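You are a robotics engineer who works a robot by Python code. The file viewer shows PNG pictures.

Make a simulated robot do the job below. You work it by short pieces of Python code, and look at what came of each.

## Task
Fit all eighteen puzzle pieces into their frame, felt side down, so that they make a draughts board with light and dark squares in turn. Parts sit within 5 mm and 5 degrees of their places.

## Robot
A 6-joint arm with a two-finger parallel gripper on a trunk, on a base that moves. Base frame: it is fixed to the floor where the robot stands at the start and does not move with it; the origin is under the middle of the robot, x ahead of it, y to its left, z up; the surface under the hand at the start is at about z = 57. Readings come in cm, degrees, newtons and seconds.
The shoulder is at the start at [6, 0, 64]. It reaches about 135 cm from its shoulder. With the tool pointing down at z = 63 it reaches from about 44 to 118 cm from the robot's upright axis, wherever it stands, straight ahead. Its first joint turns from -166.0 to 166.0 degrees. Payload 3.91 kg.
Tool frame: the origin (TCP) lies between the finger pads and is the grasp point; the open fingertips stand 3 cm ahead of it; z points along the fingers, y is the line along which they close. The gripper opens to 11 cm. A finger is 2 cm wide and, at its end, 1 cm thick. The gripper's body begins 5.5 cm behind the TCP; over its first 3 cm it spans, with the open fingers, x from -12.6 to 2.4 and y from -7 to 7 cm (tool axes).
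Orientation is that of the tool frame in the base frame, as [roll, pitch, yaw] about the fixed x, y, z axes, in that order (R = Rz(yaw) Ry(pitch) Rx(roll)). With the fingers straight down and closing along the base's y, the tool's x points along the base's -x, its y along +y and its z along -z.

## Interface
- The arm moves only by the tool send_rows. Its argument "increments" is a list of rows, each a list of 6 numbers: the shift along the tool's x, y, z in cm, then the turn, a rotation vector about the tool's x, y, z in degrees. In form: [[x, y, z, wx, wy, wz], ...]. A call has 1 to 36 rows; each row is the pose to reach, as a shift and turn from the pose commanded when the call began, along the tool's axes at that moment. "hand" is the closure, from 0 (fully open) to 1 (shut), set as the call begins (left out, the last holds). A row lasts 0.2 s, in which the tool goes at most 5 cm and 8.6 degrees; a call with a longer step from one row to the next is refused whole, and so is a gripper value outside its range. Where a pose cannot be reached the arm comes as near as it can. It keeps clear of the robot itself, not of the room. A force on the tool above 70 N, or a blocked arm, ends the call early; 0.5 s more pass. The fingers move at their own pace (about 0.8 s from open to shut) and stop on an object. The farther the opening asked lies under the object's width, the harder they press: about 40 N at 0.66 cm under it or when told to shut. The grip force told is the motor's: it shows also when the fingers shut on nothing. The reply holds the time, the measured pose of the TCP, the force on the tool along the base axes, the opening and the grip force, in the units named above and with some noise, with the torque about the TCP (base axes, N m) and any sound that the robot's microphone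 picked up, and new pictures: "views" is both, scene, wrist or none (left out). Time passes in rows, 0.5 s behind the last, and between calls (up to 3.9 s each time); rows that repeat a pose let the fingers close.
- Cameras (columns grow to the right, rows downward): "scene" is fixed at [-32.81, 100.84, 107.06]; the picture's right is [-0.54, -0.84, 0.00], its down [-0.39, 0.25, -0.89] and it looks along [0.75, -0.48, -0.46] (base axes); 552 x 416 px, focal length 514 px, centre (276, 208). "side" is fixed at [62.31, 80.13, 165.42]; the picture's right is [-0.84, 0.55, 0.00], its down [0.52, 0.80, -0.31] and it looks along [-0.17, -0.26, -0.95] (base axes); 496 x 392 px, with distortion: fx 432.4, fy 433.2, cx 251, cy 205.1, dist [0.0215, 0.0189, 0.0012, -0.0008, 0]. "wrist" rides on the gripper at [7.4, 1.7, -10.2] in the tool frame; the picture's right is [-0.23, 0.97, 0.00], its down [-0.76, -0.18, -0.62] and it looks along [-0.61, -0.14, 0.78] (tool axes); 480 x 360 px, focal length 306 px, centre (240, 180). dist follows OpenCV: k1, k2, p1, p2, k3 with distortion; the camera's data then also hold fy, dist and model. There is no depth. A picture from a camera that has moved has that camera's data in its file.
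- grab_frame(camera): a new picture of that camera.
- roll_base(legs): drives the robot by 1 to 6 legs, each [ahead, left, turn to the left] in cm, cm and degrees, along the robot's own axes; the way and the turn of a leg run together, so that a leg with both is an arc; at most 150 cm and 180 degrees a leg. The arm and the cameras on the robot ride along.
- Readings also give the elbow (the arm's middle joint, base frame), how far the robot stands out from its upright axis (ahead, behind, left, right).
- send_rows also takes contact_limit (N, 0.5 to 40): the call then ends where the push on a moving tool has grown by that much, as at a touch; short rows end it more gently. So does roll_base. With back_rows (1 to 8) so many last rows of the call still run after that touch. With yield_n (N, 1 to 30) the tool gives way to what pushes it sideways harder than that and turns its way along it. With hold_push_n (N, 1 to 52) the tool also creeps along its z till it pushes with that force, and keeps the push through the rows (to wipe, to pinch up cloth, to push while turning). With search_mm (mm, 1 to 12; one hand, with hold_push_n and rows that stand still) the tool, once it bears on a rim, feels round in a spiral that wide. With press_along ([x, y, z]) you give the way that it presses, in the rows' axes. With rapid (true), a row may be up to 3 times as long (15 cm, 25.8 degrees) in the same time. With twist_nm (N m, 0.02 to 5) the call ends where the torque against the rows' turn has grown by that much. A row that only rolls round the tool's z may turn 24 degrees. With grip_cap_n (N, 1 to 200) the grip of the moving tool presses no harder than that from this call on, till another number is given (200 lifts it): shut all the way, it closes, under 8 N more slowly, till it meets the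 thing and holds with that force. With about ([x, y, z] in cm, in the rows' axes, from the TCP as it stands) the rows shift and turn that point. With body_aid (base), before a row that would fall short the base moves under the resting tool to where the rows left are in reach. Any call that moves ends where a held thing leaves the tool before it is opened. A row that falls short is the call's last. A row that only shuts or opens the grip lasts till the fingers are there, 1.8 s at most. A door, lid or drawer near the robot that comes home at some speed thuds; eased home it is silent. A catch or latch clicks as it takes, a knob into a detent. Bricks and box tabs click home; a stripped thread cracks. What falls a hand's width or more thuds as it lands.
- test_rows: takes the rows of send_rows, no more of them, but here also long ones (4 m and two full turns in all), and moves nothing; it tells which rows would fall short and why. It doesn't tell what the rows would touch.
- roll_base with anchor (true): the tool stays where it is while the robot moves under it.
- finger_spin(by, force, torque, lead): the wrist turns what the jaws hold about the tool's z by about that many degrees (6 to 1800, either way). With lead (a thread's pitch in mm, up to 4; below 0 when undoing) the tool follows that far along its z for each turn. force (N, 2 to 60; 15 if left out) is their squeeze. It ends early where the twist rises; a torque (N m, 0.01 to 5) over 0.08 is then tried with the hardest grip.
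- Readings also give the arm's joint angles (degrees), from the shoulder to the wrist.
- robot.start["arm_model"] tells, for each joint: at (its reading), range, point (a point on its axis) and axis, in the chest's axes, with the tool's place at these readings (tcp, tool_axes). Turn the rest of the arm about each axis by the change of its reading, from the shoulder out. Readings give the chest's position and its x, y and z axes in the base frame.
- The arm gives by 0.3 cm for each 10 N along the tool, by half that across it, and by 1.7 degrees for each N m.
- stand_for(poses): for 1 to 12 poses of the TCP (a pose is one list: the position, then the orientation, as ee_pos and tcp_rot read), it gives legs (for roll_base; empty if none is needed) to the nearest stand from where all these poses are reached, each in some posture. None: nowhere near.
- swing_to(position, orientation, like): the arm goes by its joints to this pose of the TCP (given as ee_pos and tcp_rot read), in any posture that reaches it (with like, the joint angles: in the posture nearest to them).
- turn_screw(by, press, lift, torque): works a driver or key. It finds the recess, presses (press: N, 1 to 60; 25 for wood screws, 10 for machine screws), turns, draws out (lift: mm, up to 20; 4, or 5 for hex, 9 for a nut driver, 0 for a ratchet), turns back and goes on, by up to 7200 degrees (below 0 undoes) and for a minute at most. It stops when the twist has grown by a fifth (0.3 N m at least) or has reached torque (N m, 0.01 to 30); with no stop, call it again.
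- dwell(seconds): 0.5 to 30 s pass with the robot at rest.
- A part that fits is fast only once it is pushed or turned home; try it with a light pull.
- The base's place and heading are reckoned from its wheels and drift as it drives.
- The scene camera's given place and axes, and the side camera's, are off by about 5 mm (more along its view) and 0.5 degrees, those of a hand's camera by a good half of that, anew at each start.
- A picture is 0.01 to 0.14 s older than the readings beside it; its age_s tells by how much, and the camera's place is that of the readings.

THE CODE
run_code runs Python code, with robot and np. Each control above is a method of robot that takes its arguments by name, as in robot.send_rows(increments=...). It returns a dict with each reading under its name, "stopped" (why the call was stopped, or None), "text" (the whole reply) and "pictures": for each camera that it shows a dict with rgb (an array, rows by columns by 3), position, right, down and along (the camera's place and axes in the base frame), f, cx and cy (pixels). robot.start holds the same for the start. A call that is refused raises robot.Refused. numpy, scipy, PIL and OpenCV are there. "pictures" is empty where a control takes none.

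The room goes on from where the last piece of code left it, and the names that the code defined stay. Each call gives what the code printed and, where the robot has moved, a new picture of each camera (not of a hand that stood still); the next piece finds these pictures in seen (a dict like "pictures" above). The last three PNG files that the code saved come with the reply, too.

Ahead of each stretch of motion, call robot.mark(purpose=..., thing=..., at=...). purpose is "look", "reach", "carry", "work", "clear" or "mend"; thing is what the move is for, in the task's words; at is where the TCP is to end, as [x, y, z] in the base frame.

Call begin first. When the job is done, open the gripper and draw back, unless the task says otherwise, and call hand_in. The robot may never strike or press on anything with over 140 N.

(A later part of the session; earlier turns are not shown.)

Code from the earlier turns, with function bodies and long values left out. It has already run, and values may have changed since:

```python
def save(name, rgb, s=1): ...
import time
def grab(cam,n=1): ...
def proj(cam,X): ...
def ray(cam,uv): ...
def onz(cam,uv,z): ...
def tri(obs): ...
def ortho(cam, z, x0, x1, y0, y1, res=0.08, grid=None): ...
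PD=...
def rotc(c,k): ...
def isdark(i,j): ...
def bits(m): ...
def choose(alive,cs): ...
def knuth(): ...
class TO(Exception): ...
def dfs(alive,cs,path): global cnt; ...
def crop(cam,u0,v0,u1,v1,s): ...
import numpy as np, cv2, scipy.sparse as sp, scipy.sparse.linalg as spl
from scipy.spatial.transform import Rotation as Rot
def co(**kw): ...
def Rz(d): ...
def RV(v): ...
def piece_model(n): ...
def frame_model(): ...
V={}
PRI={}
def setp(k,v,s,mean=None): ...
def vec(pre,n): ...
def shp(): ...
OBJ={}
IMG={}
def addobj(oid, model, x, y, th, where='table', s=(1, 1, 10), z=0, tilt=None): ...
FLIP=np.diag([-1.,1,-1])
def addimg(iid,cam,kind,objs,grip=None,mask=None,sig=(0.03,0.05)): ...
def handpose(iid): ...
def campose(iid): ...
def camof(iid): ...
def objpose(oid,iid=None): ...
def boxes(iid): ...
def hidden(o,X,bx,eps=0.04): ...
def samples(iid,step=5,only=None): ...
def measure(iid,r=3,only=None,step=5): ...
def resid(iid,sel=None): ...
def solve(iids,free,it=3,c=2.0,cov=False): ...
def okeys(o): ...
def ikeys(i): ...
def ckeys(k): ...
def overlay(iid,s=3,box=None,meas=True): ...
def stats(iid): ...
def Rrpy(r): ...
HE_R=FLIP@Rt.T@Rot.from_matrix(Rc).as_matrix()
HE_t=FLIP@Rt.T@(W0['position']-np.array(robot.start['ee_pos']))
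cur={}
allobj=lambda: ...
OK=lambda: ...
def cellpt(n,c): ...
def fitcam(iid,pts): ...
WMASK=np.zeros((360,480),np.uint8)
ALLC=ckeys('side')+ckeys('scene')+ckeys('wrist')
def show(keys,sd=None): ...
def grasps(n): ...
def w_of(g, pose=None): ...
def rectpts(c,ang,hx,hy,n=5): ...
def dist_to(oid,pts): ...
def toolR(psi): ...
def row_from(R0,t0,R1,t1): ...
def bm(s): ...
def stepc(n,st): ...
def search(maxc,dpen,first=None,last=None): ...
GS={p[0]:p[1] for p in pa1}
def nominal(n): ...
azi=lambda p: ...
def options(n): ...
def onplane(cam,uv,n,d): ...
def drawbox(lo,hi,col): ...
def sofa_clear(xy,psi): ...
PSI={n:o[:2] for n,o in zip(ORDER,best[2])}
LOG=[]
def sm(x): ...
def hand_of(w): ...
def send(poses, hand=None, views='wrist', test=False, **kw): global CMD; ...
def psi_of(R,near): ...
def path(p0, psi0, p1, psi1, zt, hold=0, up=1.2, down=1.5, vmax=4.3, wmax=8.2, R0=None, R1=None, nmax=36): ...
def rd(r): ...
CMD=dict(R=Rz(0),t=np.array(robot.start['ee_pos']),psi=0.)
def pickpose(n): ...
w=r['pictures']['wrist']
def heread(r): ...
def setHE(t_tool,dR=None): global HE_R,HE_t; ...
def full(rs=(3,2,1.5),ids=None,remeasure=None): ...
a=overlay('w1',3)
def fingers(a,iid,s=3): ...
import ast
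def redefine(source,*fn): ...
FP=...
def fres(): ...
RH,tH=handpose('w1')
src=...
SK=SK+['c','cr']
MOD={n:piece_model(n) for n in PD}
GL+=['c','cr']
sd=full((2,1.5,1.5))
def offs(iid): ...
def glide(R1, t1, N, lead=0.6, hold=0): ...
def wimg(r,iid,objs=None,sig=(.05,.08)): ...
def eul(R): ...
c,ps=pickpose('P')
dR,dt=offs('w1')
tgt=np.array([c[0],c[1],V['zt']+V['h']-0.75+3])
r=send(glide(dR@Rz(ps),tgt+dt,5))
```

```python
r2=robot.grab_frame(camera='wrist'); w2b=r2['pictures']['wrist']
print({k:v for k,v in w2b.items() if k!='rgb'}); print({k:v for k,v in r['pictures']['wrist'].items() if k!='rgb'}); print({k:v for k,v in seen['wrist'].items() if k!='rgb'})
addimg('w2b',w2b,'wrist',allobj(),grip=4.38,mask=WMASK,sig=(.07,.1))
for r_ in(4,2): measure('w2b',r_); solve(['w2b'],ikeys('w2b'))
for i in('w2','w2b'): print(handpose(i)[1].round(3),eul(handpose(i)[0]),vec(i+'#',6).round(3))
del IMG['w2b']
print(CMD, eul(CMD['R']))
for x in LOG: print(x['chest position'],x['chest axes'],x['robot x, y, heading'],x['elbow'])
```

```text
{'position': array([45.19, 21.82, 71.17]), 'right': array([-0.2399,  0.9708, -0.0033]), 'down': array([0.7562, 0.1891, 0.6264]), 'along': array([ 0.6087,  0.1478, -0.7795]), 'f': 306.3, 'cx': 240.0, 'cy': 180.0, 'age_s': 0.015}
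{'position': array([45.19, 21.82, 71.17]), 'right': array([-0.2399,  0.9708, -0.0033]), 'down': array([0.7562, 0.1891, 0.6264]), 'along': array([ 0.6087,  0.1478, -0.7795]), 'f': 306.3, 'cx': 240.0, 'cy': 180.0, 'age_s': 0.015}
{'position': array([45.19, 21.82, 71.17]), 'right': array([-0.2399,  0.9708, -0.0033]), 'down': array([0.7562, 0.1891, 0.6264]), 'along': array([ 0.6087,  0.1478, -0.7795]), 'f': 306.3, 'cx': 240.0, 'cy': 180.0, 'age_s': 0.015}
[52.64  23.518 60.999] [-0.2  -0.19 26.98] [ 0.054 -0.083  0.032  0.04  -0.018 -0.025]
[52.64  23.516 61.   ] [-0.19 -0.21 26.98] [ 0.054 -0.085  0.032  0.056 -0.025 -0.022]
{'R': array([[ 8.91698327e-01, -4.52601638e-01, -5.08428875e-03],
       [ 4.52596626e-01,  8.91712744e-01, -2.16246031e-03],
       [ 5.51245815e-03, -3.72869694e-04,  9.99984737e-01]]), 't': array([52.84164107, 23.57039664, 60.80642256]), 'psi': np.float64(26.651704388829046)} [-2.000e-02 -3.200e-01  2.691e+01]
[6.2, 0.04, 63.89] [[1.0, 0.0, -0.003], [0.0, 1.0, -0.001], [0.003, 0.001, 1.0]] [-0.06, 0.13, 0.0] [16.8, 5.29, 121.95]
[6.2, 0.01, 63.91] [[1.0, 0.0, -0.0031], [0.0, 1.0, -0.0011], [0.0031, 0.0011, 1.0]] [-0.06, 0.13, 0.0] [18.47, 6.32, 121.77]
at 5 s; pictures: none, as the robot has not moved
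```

```python
def inhand_init(n,iid,oid):
    # piece pose in the hand frame, from where it lay and the hand pose of picture iid
    RH,tH=handpose(iid); R,t=objpose(cur[n]); Rl=RH.T@R; tl=RH.T@(t-tH)
    th=np.degrees(np.arctan2(Rl[1,0],Rl[0,0])); q,an=w_of(GS[n])
    th2=90*round(th/90); c=Rl@q+tl; tl=np.array([c[0],0,c[2]])-Rz(th2)@q
    addobj(oid,n,tl[0],tl[1],th2,where='tool',s=(.3,.3,2),z=tl[2]); cur[n]=oid
def inhand_show(n):
    q,an=w_of(GS[n]); v=vec(cur[n]+':',6); R=RV([v[4],v[5],0])@Rz(v[2]); c=R@q+[v[0],v[1],v[3]]
    print('in hand: grasp pt',c[:2].round(3),'depth %.3f'%(c[2]+V['h']+3),'yaw %.2f'%((v[2]+45)%90-45),'tilt',v[4:].round(2))
r=send([(CMD['R'],CMD['t'])],hand=hand_of(2.51-.8)); rd(r)
inhand_init('P','w2','P1'); wimg(r,'w3',sig=(.07,.1))
for r_ in(5,3,2): measure('w3',r_); solve(['w3'],ikeys('w3')+okeys('P1'))
inhand_show('P'); print(handpose('w3')[1].round(3),eul(handpose('w3')[0]),vec('w3#',6).round(3)); print(stats('w3'))
save('c1.png',overlay('w3',3)[:850])
```

```text
t 5.8 stop None pos [52.54, 23.56, 60.94] rot [-179.8, 0.3, -153.1] F [0.2, 0.6, 0.3] w 2.41 28.7 q [-26.9, 9.5, 0.0, 132.2, -0.4, 37.8, 0.3]
    mean force: [0.25, -0.09, 0.36]
    joints allow a turn about the tool's z of: [170.0, -170.0]
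in hand: grasp pt [ 0.128 -0.04 ] depth 0.645 yaw -0.22 tilt [ 0.02 -0.38]
[52.575 23.533 60.972] [-0.17 -0.31 26.96] [ 0.054 -0.107  0.106 -0.065 -0.092 -0.003]
{'botD': (19, -0.37, 0.44), 'in': (42, 0.11, 0.13), 'rimI': (3, 0.52, 0.52), 'rimO': (11, 0.18, 0.18), 'rimOb': (5, -0.9, 0.9), 'topD': (33, 0.1, 0.12), 'topL': (30, 0.14, 0.14)}
at 6 s; pictures: scene, wrist, side, c1.png
```

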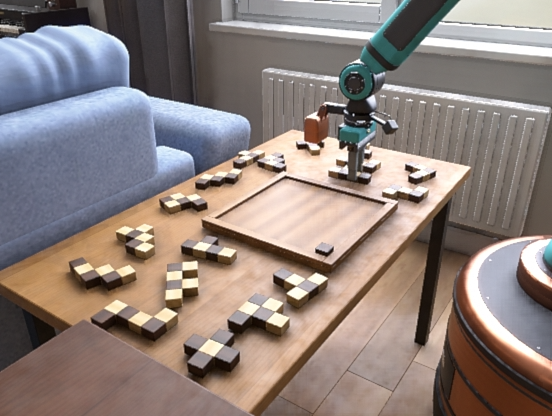

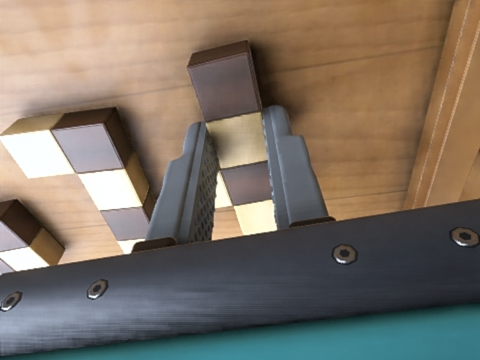

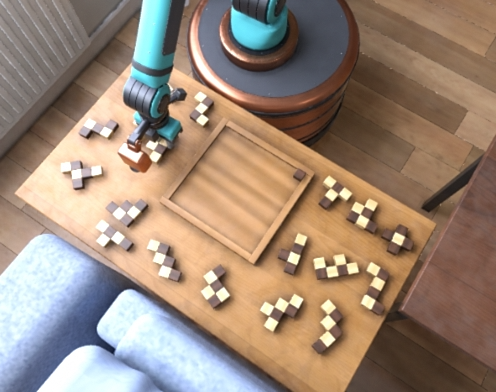

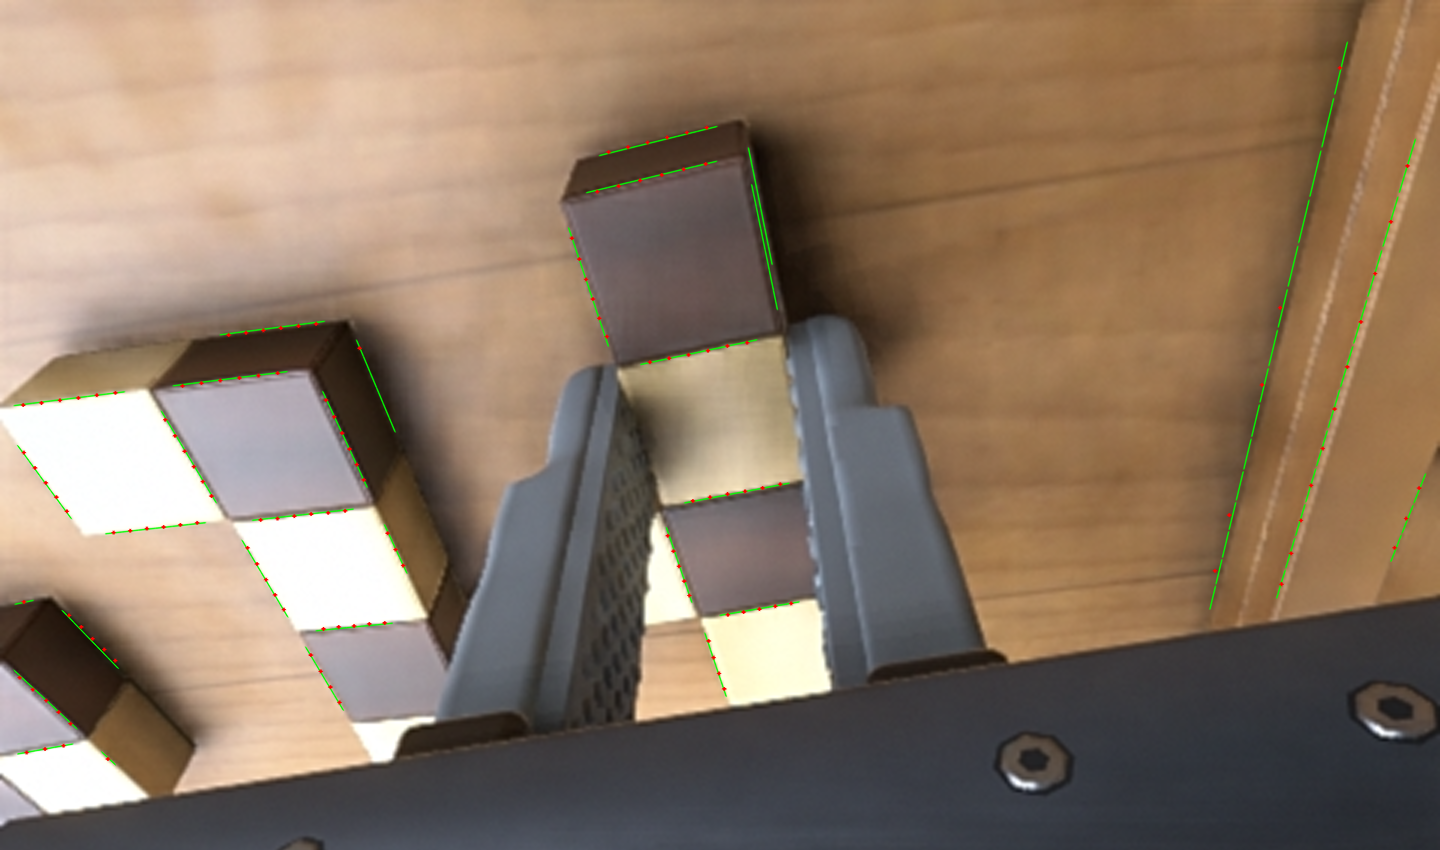

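```python
def objpose(oid,iid=None):
    o=OBJ[oid]; q=vec(oid+':',6); R=RV([q[4],q[5],0])@Rz(q[2]); t=np.array([q[0],q[1],q[3]])
    if o['where']=='tool':
        t=t-R@o['org']
        if iid is None: return R,t
        RH,tH=handpose(iid); return RH@R,tH+RH@t
    t[2]+=V['zt']+(V['hf'] if o['where'] in('floor','free') else 0)
    return R,t
CNT=dict(o=10,i=10)
def nid(k,pre): CNT[k]+=1; return pre+str(CNT[k])
def grasped(n,r,pre):
    # picture after closing: the piece still lies on the table
    q,an=w_of(GS[n]); RH,tH=handpose(pre); R,t=objpose(cur[n]); c=RH.T@(R@q+t-tH); c[1]=YC; c=RH@c+tH
    ps=psi_of(RH,0); th=V[cur[n]+':2']; th=ps+90*round((th-ps)/90); t=c-Rz(th)@q
    oid=nid('o',n); addobj(oid,n,t[0],t[1],th,s=(.3,.3,2)); cur[n]=oid
    iid=nid('i','w'); wimg(r,iid,sig=(.07,.1))
    for k,k0 in zip(ikeys(iid),ikeys(pre)): V[k]=V[k0]
    for r_ in(6,4,2,1.5): measure(iid,r_); solve([iid],ikeys(iid)+okeys(oid))
    tohand(n,iid); return iid
def tohand(n,iid):
    q,an=w_of(GS[n]); RH,tH=handpose(iid); R,t=objpose(cur[n]); Rl=RH.T@R; dep=(RH.T@(R@q+t-tH))[2]+V['h']+3
    org=q+[0,0,V['h']-dep/2]; c=RH.T@(R@org+t-tH); th=np.degrees(np.arctan2(Rl[1,0],Rl[0,0])); tl=np.degrees(Rot.from_matrix(Rl@Rz(-th)).as_rotvec())
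    oid=nid('o',n); addobj(oid,n,c[0],c[1],th,where='tool',s=(.03,.02,.3),z=c[2]); OBJ[oid]['org']=org
    setp(oid+':3',c[2],.015); setp(oid+':4',tl[0],.3); setp(oid+':5',tl[1],.7); cur[n]=oid; inhand_show(n)
def inhand_show(n):
    v=vec(cur[n]+':',6); o=OBJ[cur[n]]['org']
    print('in hand: xy',v[:2].round(3),'depth %.3f'%(v[3]+3+V['h']-o[2]),'yaw %.2f'%((v[2]+45)%90-45),'tilt',v[4:].round(2))
def hand_for(n,pose,zb):
    # hand pose that puts the held piece level at pose (x,y,angle) with its underside at zb
    Rl,tl=objpose(cur[n]); RH=Rz(pose[2])@Rl.T; return RH,np.array([pose[0],pose[1],zb])-RH@tl
YC=-.03
del IMG['w3']; cur['P']='P0'
i3=grasped('P',r,'w2'); print(handpose(i3)[1].round(3),eul(handpose(i3)[0]),vec(i3+'#',6).round(3)); print(stats(i3))
sd=full((1.5,)); show(GL,sd); show(ckeys('wrist'),sd); show(okeys('frame')[:3],sd)
cur['P']=[o for o in IMG[i3]['objs'] if o[0]=='P'][0]; tohand('P',i3)
RH,tH=hand_for('P',nominal('P'),V['zt']+V['hr']+.35); pe=psi_of(RH,PSI['P'][1]); print(tH,pe)
pp=path(CMD['t'],CMD['psi'],tH,pe,66.0,up=2.2,down=1.2,R0=CMD['R'],R1=RH); pp.append(pp[-1])
print(len(pp),[np.round(p[1],1).tolist() for p in pp]); print(send(pp,test=True))
```

```text
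in hand: xy [ 0.065 -0.017] depth 0.742 yaw -0.37 tilt [0.17 0.3 ]
[52.574 23.533 60.974] [-0.17 -0.3  26.96] [ 0.053 -0.107  0.108 -0.067 -0.081 -0.003]
{'botD': (19, 0.4, 0.49), 'in': (41, 0.14, 0.15), 'rimI': (3, 0.48, 0.48), 'rimO': (11, 0.23, 0.23), 'rimOb': (5, -0.87, 0.87), 'topD': (33, 0.16, 0.16), 'topL': (30, 0.13, 0.14)}
p=2.599±0.007, g=0.047±0.004, h=1.681±0.027, a=13.034±0.026, w=1.719±0.014, hr=2.018±0.052, hf=1.188±0.058, fx0=-12.929±0.125, fx1=-10.415±0.166, fy0=10.462±0.165, fy1=12.962±0.207, fh=2.856±0.122, zt=57.010±0.100, xf=0.947±0.016, dyf=0.054±0.026, dzf=0.003±0.040, c=0.018±0.006, cr=0.073±0.044
wrist@0=-0.023±0.030, wrist@1=-0.121±0.039, wrist@2=0.366±0.094, wrist@3=-0.192±0.087, wrist@4=0.059±0.098, wrist@5=0.230±0.102, wrist@b=-0.097±0.028, wrist@f=0.000
frame:0=43.309±0.062, frame:1=45.556±0.052, frame:2=22.785±0.126
in hand: xy [ 0.063 -0.021] depth 0.742 yaw -0.34 tilt [0.15 0.29]
[56.30820142 38.29826799 63.31623435] 203.12764070192128
30 [[52.8, 23.6, 61.5], [52.8, 23.6, 63.2], [52.9, 23.7, 65.0], [53.0, 24.0, 66.0], [53.1, 24.6, 66.0], [53.2, 25.3, 66.0], [53.4, 25.9, 66.0], [53.6, 26.6, 66.0], [53.7, 27.3, 66.0], [53.9, 27.9, 66.0], [54.0, 28.6, 66.0], [54.2, 29.3, 66.0], [54.3, 29.9, 66.0], [54.5, 30.6, 66.0], [54.7, 31.3, 66.0], [54.8, 31.9, 66.0], [55.0, 32.6, 66.0], [55.1, 33.3, 66.0], [55.3, 33.9, 66.0], [55.4, 34.6, 66.0], [55.6, 35.3, 66.0], [55.8, 35.9, 66.0], [55.9, 36.6, 66.0], [56.1, 37.3, 66.0], [56.2, 37.8, 66.0], [56.3, 38.2, 65.5], [56.3, 38.3, 64.6], [56.3, 38.3, 63.7], [56.3, 38.3, 63.3], [56.3, 38.3, 63.3]]
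every row is in reach
at 6 s; pictures: scene, wrist, side
```

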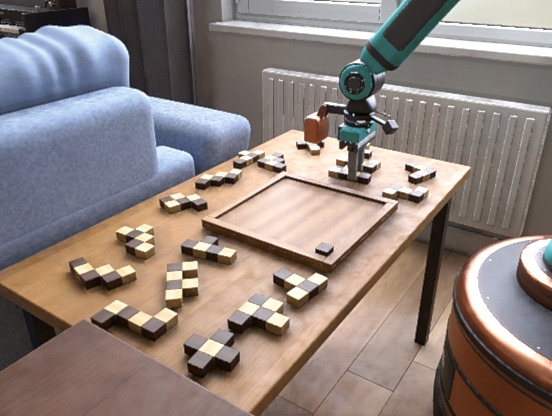

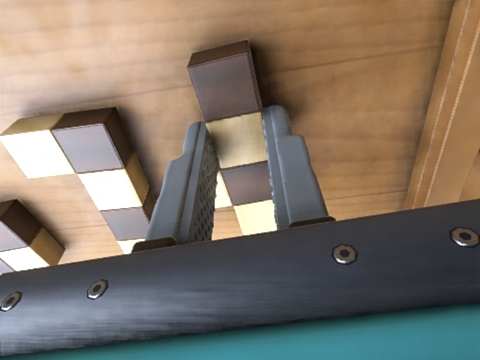

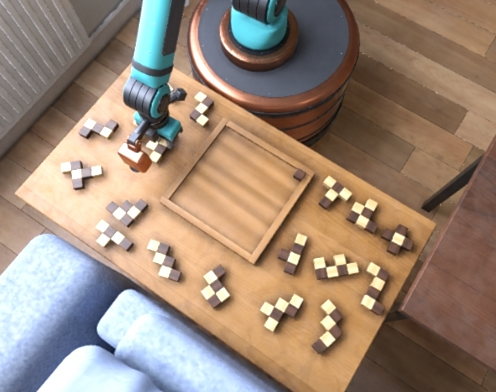

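```python
CMD['t']=CMD['t']+np.array([-.22,-.03,.16])
TRK=[]
def track(iid,tag=''):
    R,t=handpose(iid); e=t-CMD['t']; er=np.degrees(Rot.from_matrix(R@CMD['R'].T).as_rotvec()); a=Rz(-azi(t))
    TRK.append((iid,tag,CMD['R'].copy(),CMD['t'].copy(),LOG[-1]))
    print(tag,'hand',t.round(3),eul(R),'err(rad,tan,z)',(a@e).round(3),'rot',(a@er).round(2),'reading fix',vec(iid+'#',6).round(2))
def look(r,rs=(6,4,2,1.5),free=(),sig=(.07,.1)):
    iid=nid('i','w'); wimg(r,iid,sig=sig)
    for r_ in rs: measure(iid,r_); look.sd=solve([iid],ikeys(iid)+sum([okeys(o) for o in free],[]),cov=True)
    return iid
def piece_world(n,iid):
    R,t=objpose(cur[n],iid); return R,t
def perr(n,iid,pose=None):
    # error of piece n against its place, in frame axes (cm, at the piece's middle) and degrees
    pose=nominal(n) if pose is None else pose; R,t=objpose(cur[n],iid); m=np.r_[np.mean(PD[n][3],0)*V['p'],0]
    e=Rz(-V['frame:2'])@((R@m+t)-(Rz(pose[2])@m+[pose[0],pose[1],V['zt']+V['hf']])); er=Rz(-V['frame:2'])@np.degrees(Rot.from_matrix(R@Rz(-pose[2])).as_rotvec())
    return e,er
pp=path(CMD['t'],CMD['psi'],tH,pe,66.0,up=2.2,down=1.2,R0=CMD['R'],R1=RH); pp.append(pp[-1])
robot.mark(purpose='carry',thing='puzzle piece P',at=[float(tH[0]),float(tH[1]),62.15])
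r=send(pp); CMD['psi']=pe; rd(r); print(heread(r))
i4=look(r,free=[cur['P']]); track(i4,'hover'); inhand_show('P'); print(stats(i4)); print(perr('P',i4))
save('c1.png',overlay(i4,3)[:850])
```

```text
t 12.5 stop None pos [56.35, 38.27, 63.2] rot [-179.9, 0.2, 23.3] F [-0.8, -0.4, -0.6] w 2.4 39.4 q [-37.2, 16.4, 0.0, 118.8, 0.2, 44.8, -166.2]
    joints allow a turn about the tool's z of: [330.0, 0.0]
(array([  7.41914763,   1.65746022, -10.35886934]), array([-0.07843183,  0.03544794, -0.02396845]))
hover hand [56.404 38.362 63.298] [  -0.17   -0.16 -156.7 ] err(rad,tan,z) [ 0.115 -0.007 -0.018] rot [-0.   -0.13  0.17] reading fix [ 0.04 -0.01 -0.03 -0.   -0.    0.02]
in hand: xy [0.059 0.016] depth 0.738 yaw -0.20 tilt [0.14 0.24]
{'botD': (5, -1.45, 1.45), 'in': (21, -0.03, 0.06), 'rimI': (23, -0.02, 0.08), 'rimO': (19, -0.08, 0.15), 'rimOb': (12, -0.3, 0.3), 'topD': (12, 0.61, 0.61), 'topL': (4, 0.46, 0.46)}
(array([ 0.12154651, -0.02270954,  1.15555646]), array([ 0.03267158, -0.07092478,  0.31310222]))
at 13 s; pictures: scene, wrist, side, c1.png
```

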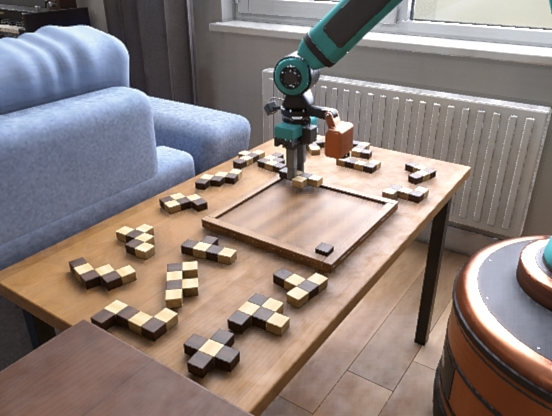

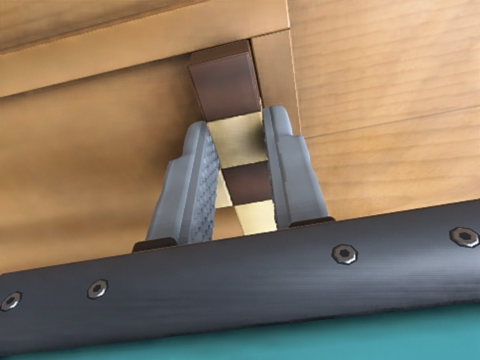

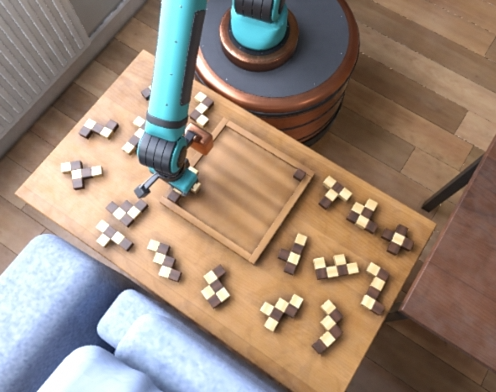

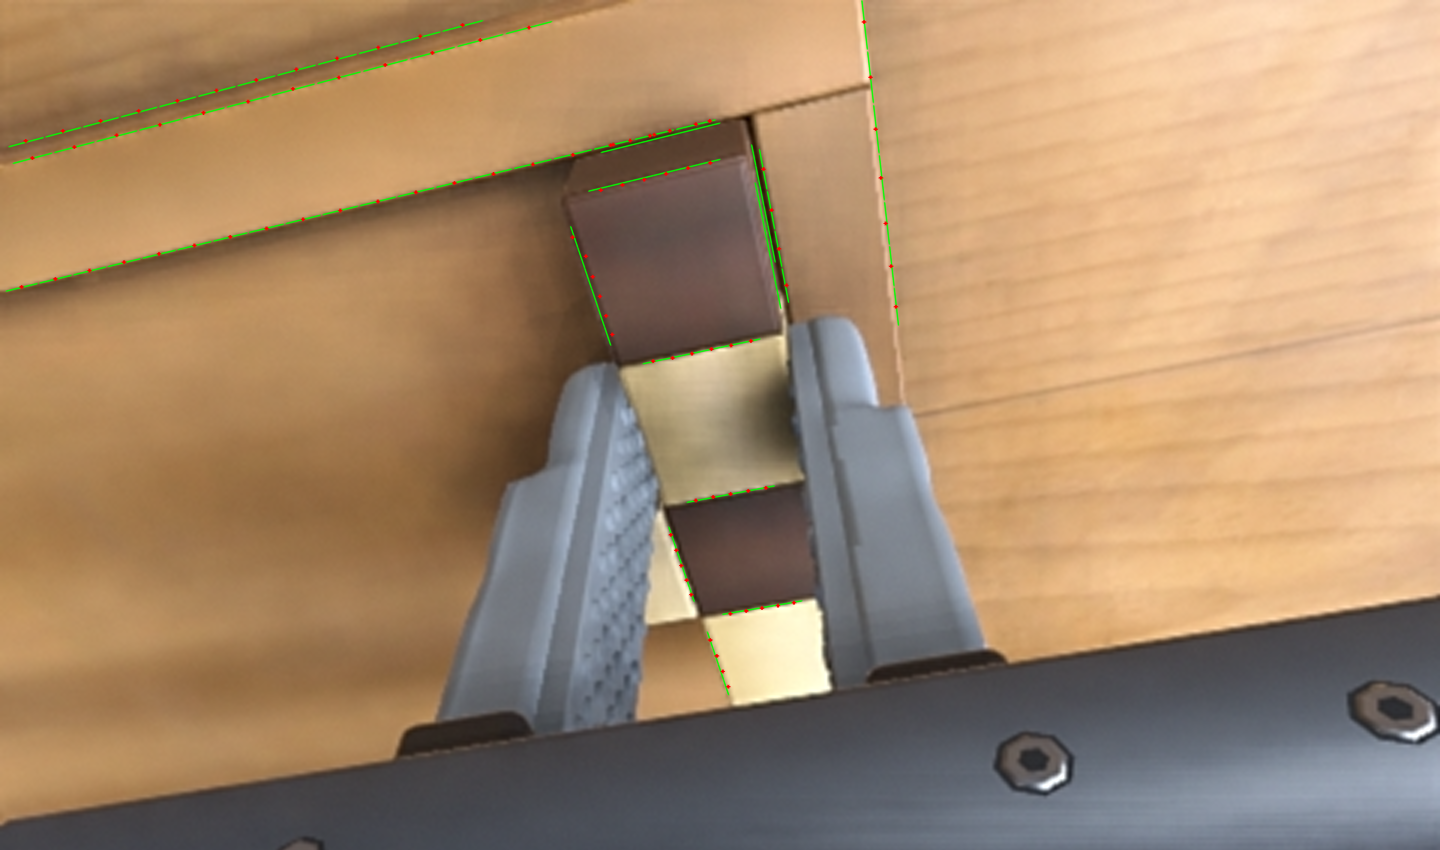

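```python
def gam(a,g=.6): return (255*(np.clip(a,0,255)/255.)**g).astype(np.uint8)
save('c1.png',gam(crop(IMG[i4]['cam'],170,10,310,130,10)))
sd=full((1.5,)); show(GL,sd); show(ckeys('wrist'),sd); show(okeys('frame')[:3],sd)
track(i4); inhand_show('P'); print(perr('P',i4)); print(stats(i4))
for i in IMG:
    if IMG[i]['kind']=='wrist': print(i,vec(i+'#',6).round(3))
```

```text
p=2.600±0.007, g=0.049±0.004, h=1.688±0.025, a=13.033±0.025, w=1.722±0.010, hr=2.027±0.050, hf=1.198±0.057, fx0=-12.931±0.125, fx1=-10.416±0.166, fy0=10.458±0.165, fy1=12.958±0.207, fh=2.864±0.122, zt=57.012±0.053, xf=0.947±0.016, dyf=0.055±0.020, dzf=0.009±0.033, c=0.018±0.006, cr=0.071±0.043
wrist@0=-0.032±0.028, wrist@1=-0.114±0.032, wrist@2=0.358±0.058, wrist@3=-0.192±0.086, wrist@4=0.062±0.092, wrist@5=0.254±0.097, wrist@b=-0.093±0.026, wrist@f=0.000
frame:0=43.305±0.045, frame:1=45.557±0.044, frame:2=22.758±0.117
 hand [56.4   38.351 63.311] [  -0.17   -0.16 -156.7 ] err(rad,tan,z) [ 0.105 -0.014 -0.005] rot [-0.   -0.13  0.17] reading fix [ 0.03 -0.02 -0.02 -0.   -0.    0.02]
in hand: xy [ 0.055 -0.001] depth 0.749 yaw -0.04 tilt [0.16 0.29]
(array([ 0.12096633, -0.01317076,  1.15799011]), array([ 0.01596139, -0.12518407,  0.49540952]))
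{'botD': (6, -1.42, 1.42), 'in': (21, -0.04, 0.07), 'rimI': (23, -0.01, 0.09), 'rimO': (19, -0.04, 0.12), 'rimOb': (12, -0.23, 0.23), 'topD': (9, 0.29, 0.29), 'topL': (4, 0.34, 0.34)}
w0 [-0.023  0.007 -0.042  0.008  0.011 -0.013]
w1 [-0.016  0.032 -0.004 -0.017  0.002  0.047]
w2 [ 0.02  -0.032  0.008  0.039  0.002 -0.011]
w11 [ 0.022 -0.056  0.086 -0.055 -0.057  0.005]
w12 [ 0.034 -0.024 -0.015 -0.005 -0.002  0.022]
at 13 s; pictures: c1.png
```

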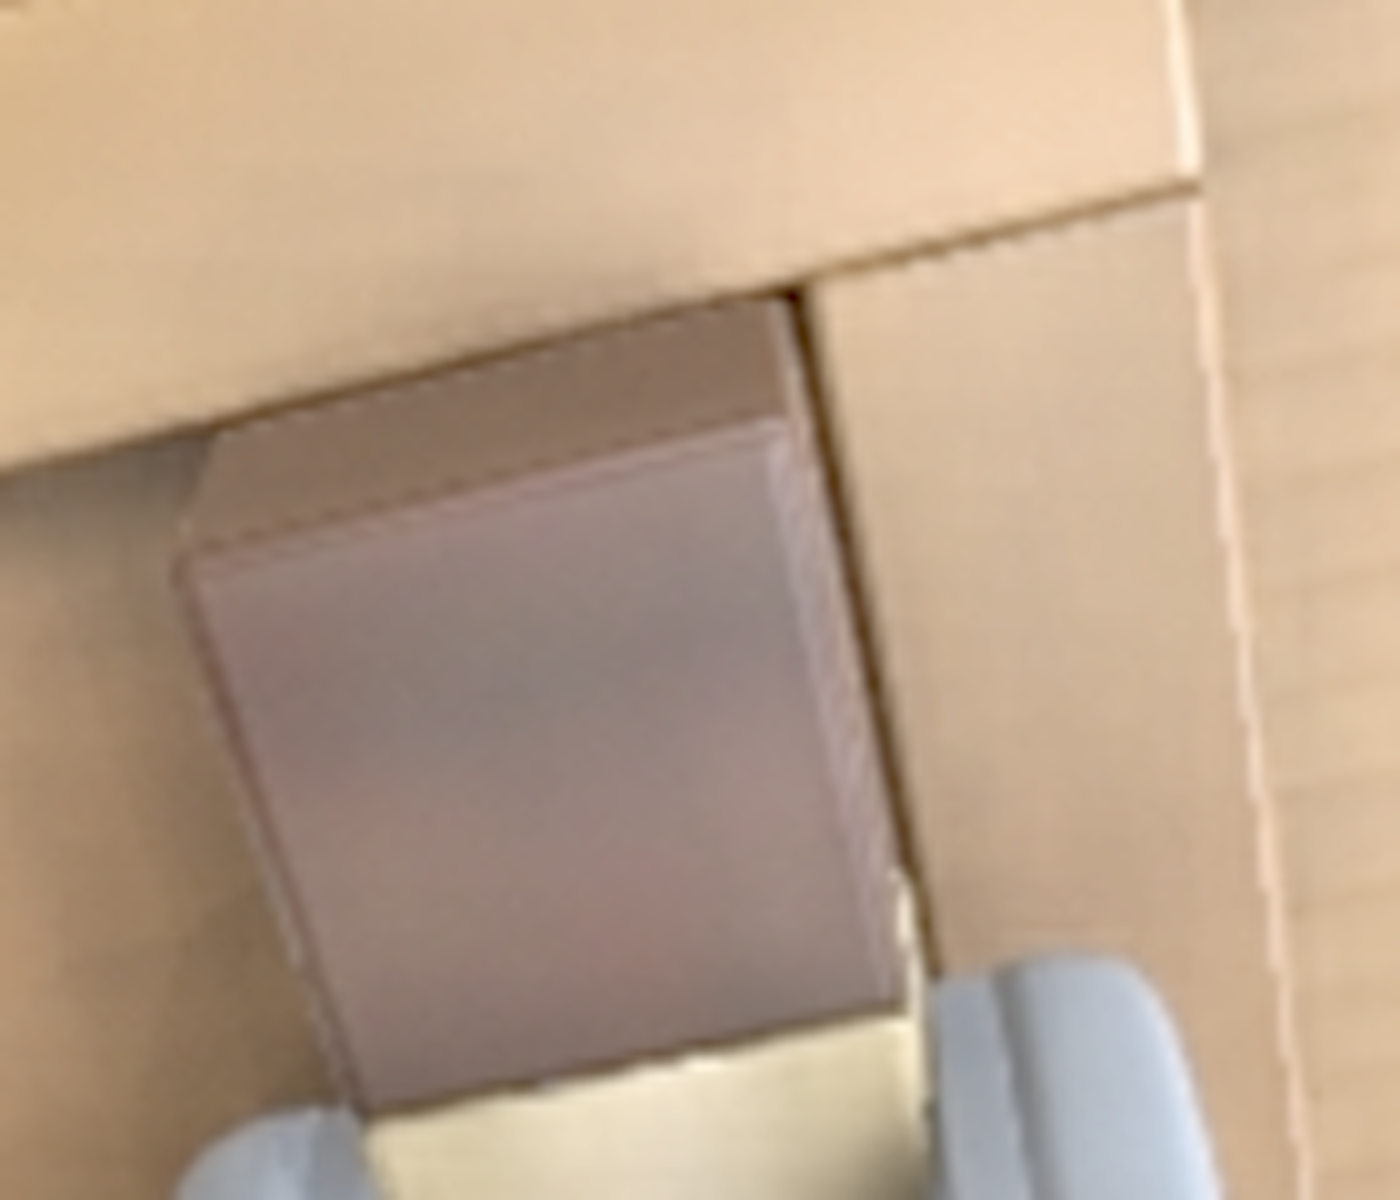

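```python
def insert_rows(n,iid,pose,zb,gap,speed=.28,gain=1.0):
    RH,tH=hand_for(n,pose,zb); Rm,tm=handpose(iid); dR=RH@Rm.T; d=tH-tm
    R0,t0=CMD['R'],CMD['t']; rv=Rot.from_matrix(dR).as_rotvec(); o=[]
    print('correction',(Rz(-V['frame:2'])@d).round(3),np.degrees(rv).round(2))
    H=-d[2]; g0=min(gap*.6,H); zs=[g0*.45,g0]; m=int(np.ceil((H-g0)/speed))
    if m>0:
        wts=np.ones(m); wts[-1]=.5 if m>1 else 1; wts[0]=.7 if m>2 else wts[0]; zs+=list(g0+(H-g0)*np.cumsum(wts)/wts.sum())
    for i,z in enumerate(zs):
        s=[.7,1][min(i,1)]; o.append((Rot.from_rotvec(rv*s).as_matrix()@R0,t0+[d[0]*s,d[1]*s,-z]))
    return o+[o[-1]]
setp(cur['P']+':2',V[cur['P']+':2'],.12,mean=90*round(V[cur['P']+':2']/90)-.15); solve([i4],ikeys(i4)+okeys(cur['P'])); inhand_show('P')
pp=insert_rows('P',i4,nominal('P'),V['zt']+V['hf']+.02,.35); print(len(pp))
r=send(pp,contact_limit=5); rd(r)
i5=look(r,free=[cur['P']]); track(i5,'down'); inhand_show('P'); print(stats(i5)); print(perr('P',i5))
save('c1.png',overlay(i5,3)[:850])
```

```text
in hand: xy [0.055 0.   ] depth 0.749 yaw -0.09 tilt [0.15 0.3 ]
correction [-0.117  0.002 -1.141] [-0.07  0.11 -0.45]
7
t 14.1 stop None pos [56.18, 38.23, 62.12] rot [-179.9, 0.1, 22.8] F [0.8, 0.0, 0.3] w 2.4 38.6 q [-37.2, 17.1, 0.0, 119.3, 0.2, 43.6, -165.7]
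    joints allow a turn about the tool's z of: [330.0, 0.0]
down hand [56.294 38.281 62.076] [  -0.16   -0.18 -157.19] err(rad,tan,z) [ 0.091 -0.036 -0.099] rot [-0.02 -0.24  0.13] reading fix [ 0.08  0.02  0.05  0.01 -0.01  0.02]
in hand: xy [ 0.058 -0.012] depth 0.747 yaw -0.07 tilt [0.15 0.35]
{'in': (21, -0.1, 0.12), 'rimI': (20, 0.06, 0.08), 'rimO': (18, 0.23, 0.23), 'rimOb': (11, 0.1, 0.1), 'topD': (10, 0.15, 0.39), 'topL': (4, -0.03, 0.27)}
(array([-0.00160318, -0.01117311, -0.08004665]), array([ 0.01556709, -0.16519538, -0.02180523]))
at 14 s; pictures: scene, wrist, side, c1.png
```

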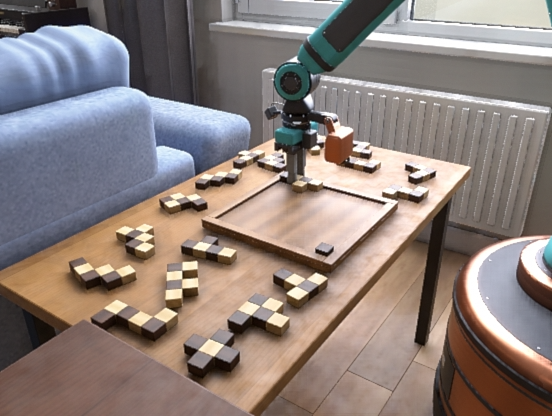

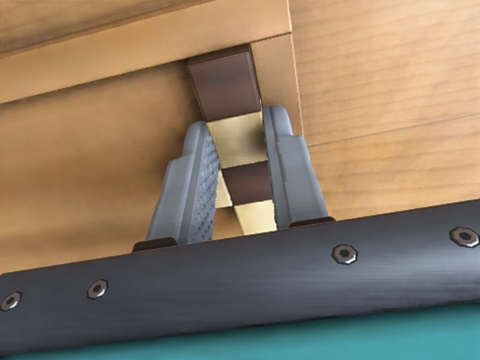

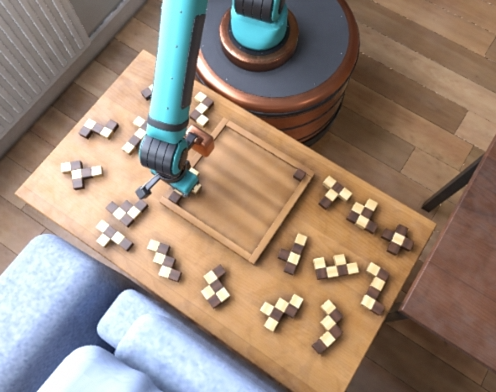

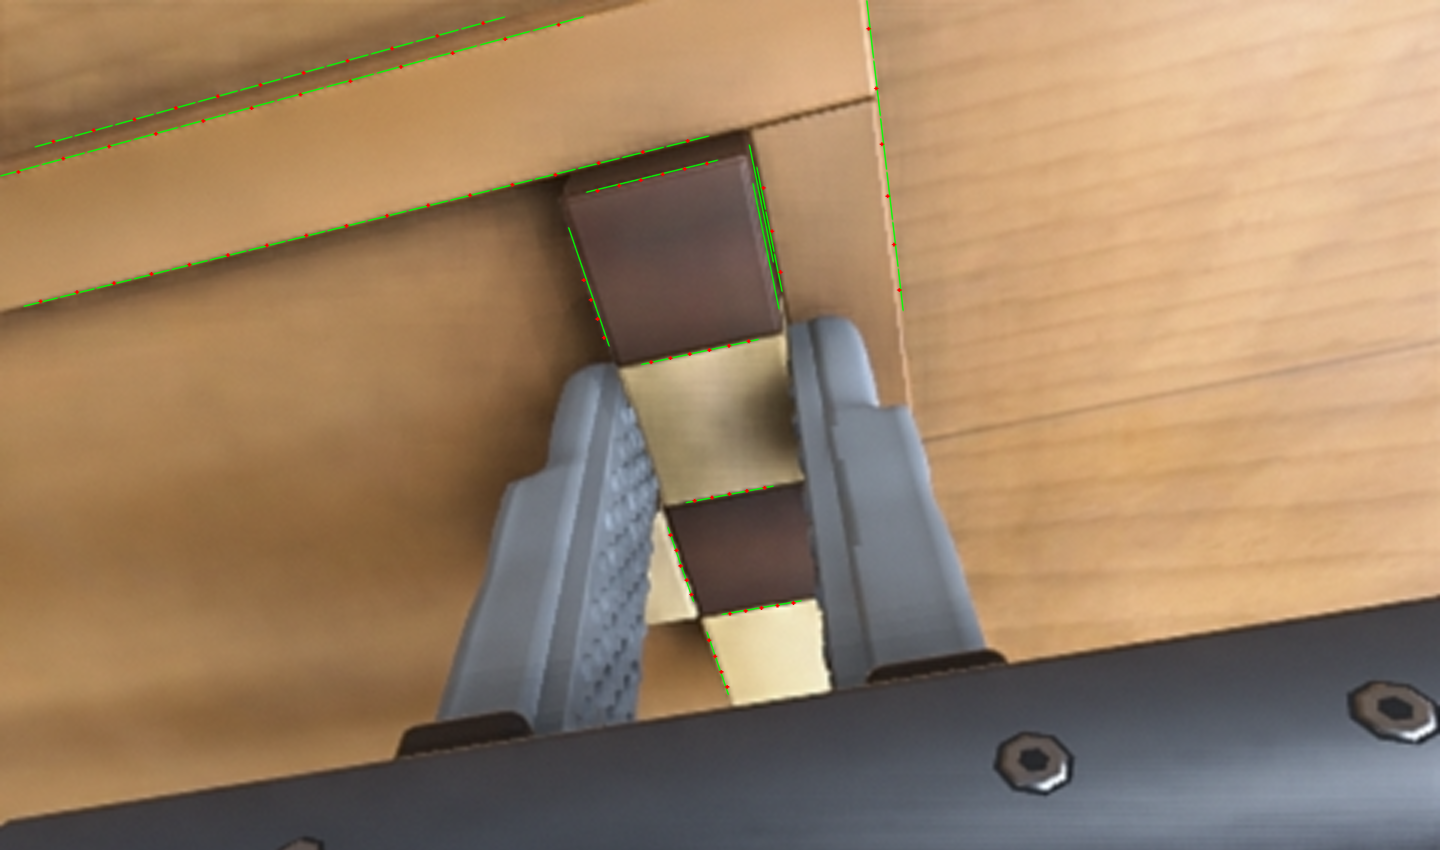

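```python
def width(n): return GS[n]['w']*V['p']-2*V['g']
def release(n,iid,rise=3.2,extra=.8):
    R,t=objpose(cur[n],iid); th=psi_of(R,nominal(n)[2])
    R0,t0=CMD['R'],CMD['t']; robot.mark(purpose='clear',thing='puzzle piece '+n,at=[float(t0[0]),float(t0[1]),float(t0[2]+rise)])
    pp=[(R0,t0)]*3+[(R0,t0+[0,0,rise*s]) for s in(.12,.45,.82,1)]
    r=send(pp,hand=hand_of(width(n)+extra)); rd(r)
    oid=nid('o',n); addobj(oid,n,t[0],t[1],th,where='floor',s=(.3,.3,2)); cur[n]=oid; PLACED.append(n)
    return r
PLACED=[]
def report(ns=None):
    print(' | '.join('%s %+.2f %+.2f %+.2f°'%(n,*(perr(n,None)[0][:2]*10),perr(n,None)[1][2]) for n in (ns or PLACED)),'(mm)')
r=release('P',i5)
i6=look(r,free=[cur['P']]); track(i6,'up'); print(stats(i6)); report()
sd=full((1.5,)); show(GL,sd); show(ckeys('wrist'),sd); show(okeys('frame')[:3],sd); report()
save('c1.png',overlay(i6,3)[:850])
```

```text
t 16.2 stop None pos [56.32, 38.25, 65.31] rot [180.0, 0.2, 22.8] F [-0.4, -0.6, 0.2] w 3.3 0.0 q [-37.3, 15.0, 0.0, 118.0, 0.1, 47.0, -165.7]
    joints allow a turn about the tool's z of: [330.0, 0.0]
up hand [56.319 38.284 65.31 ] [-5.0000e-02 -3.2000e-01 -1.5717e+02] err(rad,tan,z) [ 0.112 -0.049 -0.064] rot [-0.1  -0.07  0.15] reading fix [ 0.11  0.13 -0.    0.03 -0.01  0.06]
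{'in': (21, -0.1, 0.1), 'rimI': (31, -0.02, 0.14), 'rimO': (18, -0.01, 0.1), 'rimOb': (11, -0.29, 0.29), 'topD': (10, 0.33, 0.35), 'topL': (28, -0.27, 0.27)}
P +0.26 -0.31 +0.25° (mm)
p=2.598±0.007, g=0.047±0.004, h=1.690±0.024, a=13.030±0.024, w=1.717±0.008, hr=2.028±0.049, hf=1.184±0.046, fx0=-12.931±0.125, fx1=-10.419±0.166, fy0=10.451±0.164, fy1=12.953±0.207, fh=2.866±0.121, zt=57.035±0.048, xf=0.949±0.016, dyf=0.063±0.019, dzf=0.002±0.033, c=0.016±0.006, cr=0.072±0.043
wrist@0=-0.015±0.027, wrist@1=-0.117±0.031, wrist@2=0.335±0.053, wrist@3=-0.190±0.084, wrist@4=-0.002±0.085, wrist@5=0.283±0.088, wrist@b=-0.079±0.023, wrist@f=0.000
frame:0=43.287±0.038, frame:1=45.537±0.038, frame:2=22.672±0.105
P +0.34 -0.39 +0.26° (mm)
at 16 s; pictures: scene, wrist, side, c1.png
```

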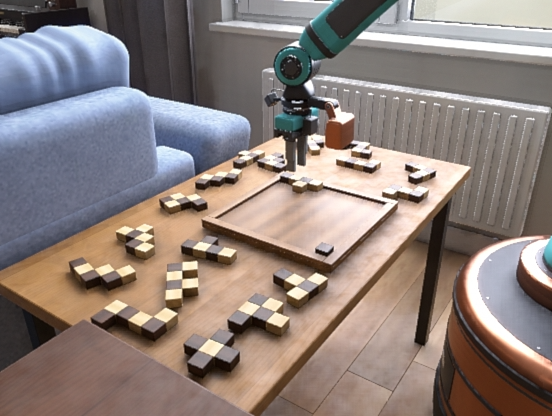

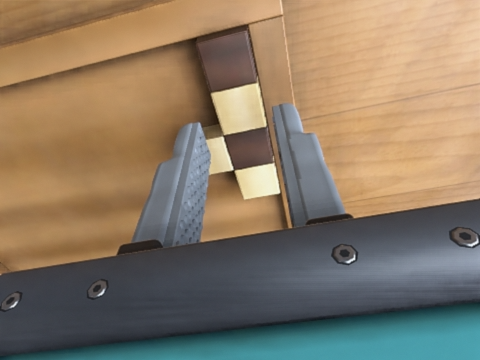

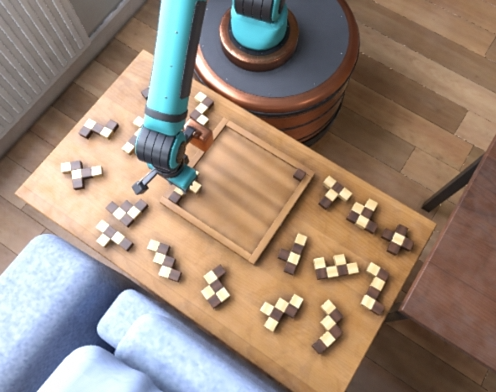

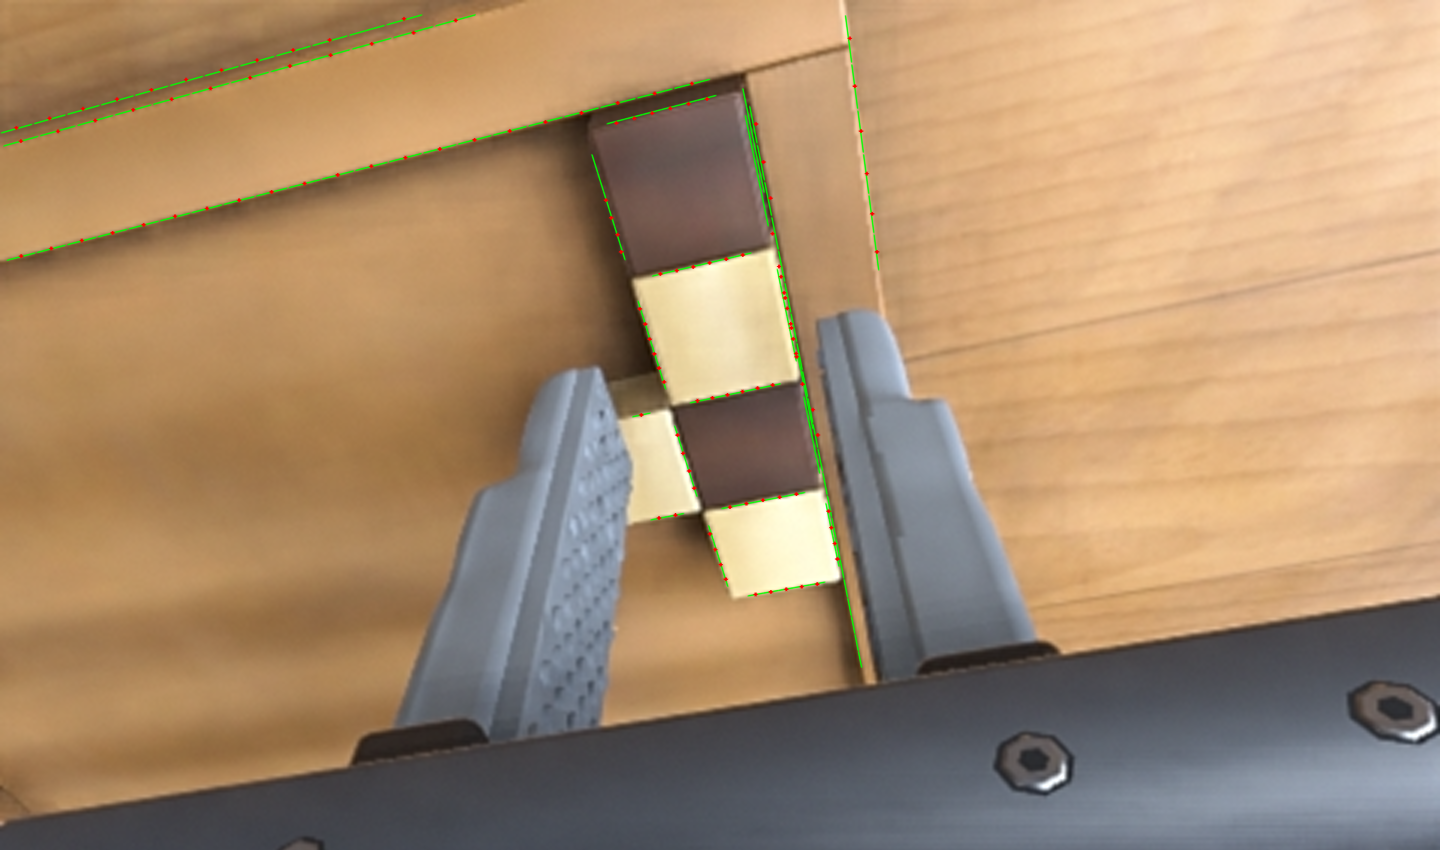

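```python
def depth(n): return .75 if GS[n]['rim'] else 1.0
DEP={}
def approach(n,above=1.2,zt=66.3,extra=1.6):
    c,ps=pickpose(n); d=DEP.get(n,depth(n)); ztop=V['zt']+V['h']+3
    p1=np.array([c[0],c[1],ztop+above]); zt=max(zt,CMD['t'][2])
    pp=path(CMD['t'],CMD['psi'],p1,ps,zt,up=0,down=0 if above>.5 else .6-above,R0=CMD['R']); pp.append(pp[-1])
    tx=send(pp,test=True); print(len(pp),tx,'sofa %.1f'%path.clr)
    assert tx.startswith('every') and path.clr>2.5
    robot.mark(purpose='reach',thing='puzzle piece '+n,at=[float(c[0]),float(c[1]),float(ztop-d)])
    r=send(pp,hand=hand_of(width(n)+extra)); CMD['psi']=ps; rd(r); return r
def near(iid):
    M=IMG[iid]['M']; return [o for o in set(M['oid']) if o!='frame' and OBJ[o]['where']=='table']
def look_table(r,n):
    before=vec(cur[n]+':',3)
    iid=nid('i','w'); wimg(r,iid,sig=(.08,.06))
    for r_ in(7,4,2):
        measure(iid,r_); solve([iid,'s0','c0'],ikeys(iid)+sum([okeys(o) for o in near(iid)],[])+ckeys('side')[:6]+ckeys('scene')[:6] if False else ikeys(iid)+sum([okeys(o) for o in near(iid)],[]))
    return iid,before
def refit(rs=(1.5,),last=3):
    ids=list(IMG); return full(rs,remeasure=ids[-last:])
r=approach('H')
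iid,before=look_table(r,'H'); print(stats(iid)); t_=time.time(); sd=refit(); print(time.time()-t_); track(iid,'pre'); print('moved',vec(cur['H']+':',3)-before); show(GL,sd)
save('c1.png',overlay(iid,3)[:850])
```

```text
15 every row is in reach sofa 7.7
t 19.6 stop None pos [53.47, 77.84, 62.88] rot [-180.0, -0.3, -64.3] F [0.3, -0.8, 0.0] w 9.33 0.1 q [-58.8, 39.1, 0.0, 80.7, -0.3, 60.0, -56.7]
    joints allow a turn about the tool's z of: [230.0, -110.0]
{'botD': (4, 0.0, 0.05), 'in': (29, 0.06, 0.14), 'topD': (18, 0.11, 0.31), 'topL': (52, 0.02, 0.22)}
1.2405519485473633
pre hand [53.421 77.959 62.862] [-5.0000e-02  2.4000e-01  1.1568e+02] err(rad,tan,z) [ 0.183 -0.019 -0.062] rot [-0.23  0.08  0.01] reading fix [ 0.04 -0.09  0.04 -0.01  0.01  0.  ]
moved [-0.05163825  0.13436513  0.00817337]
p=2.602±0.006, g=0.047±0.003, h=1.692±0.023, a=13.057±0.019, w=1.721±0.008, hr=2.031±0.049, hf=1.189±0.046, fx0=-12.952±0.125, fx1=-10.430±0.167, fy0=10.464±0.165, fy1=12.962±0.207, fh=2.859±0.122, zt=57.023±0.046, xf=0.951±0.016, dyf=0.072±0.018, dzf=-0.000±0.033, c=0.013±0.006, cr=0.070±0.043
at 20 s; pictures: scene, wrist, side, c1.png
```

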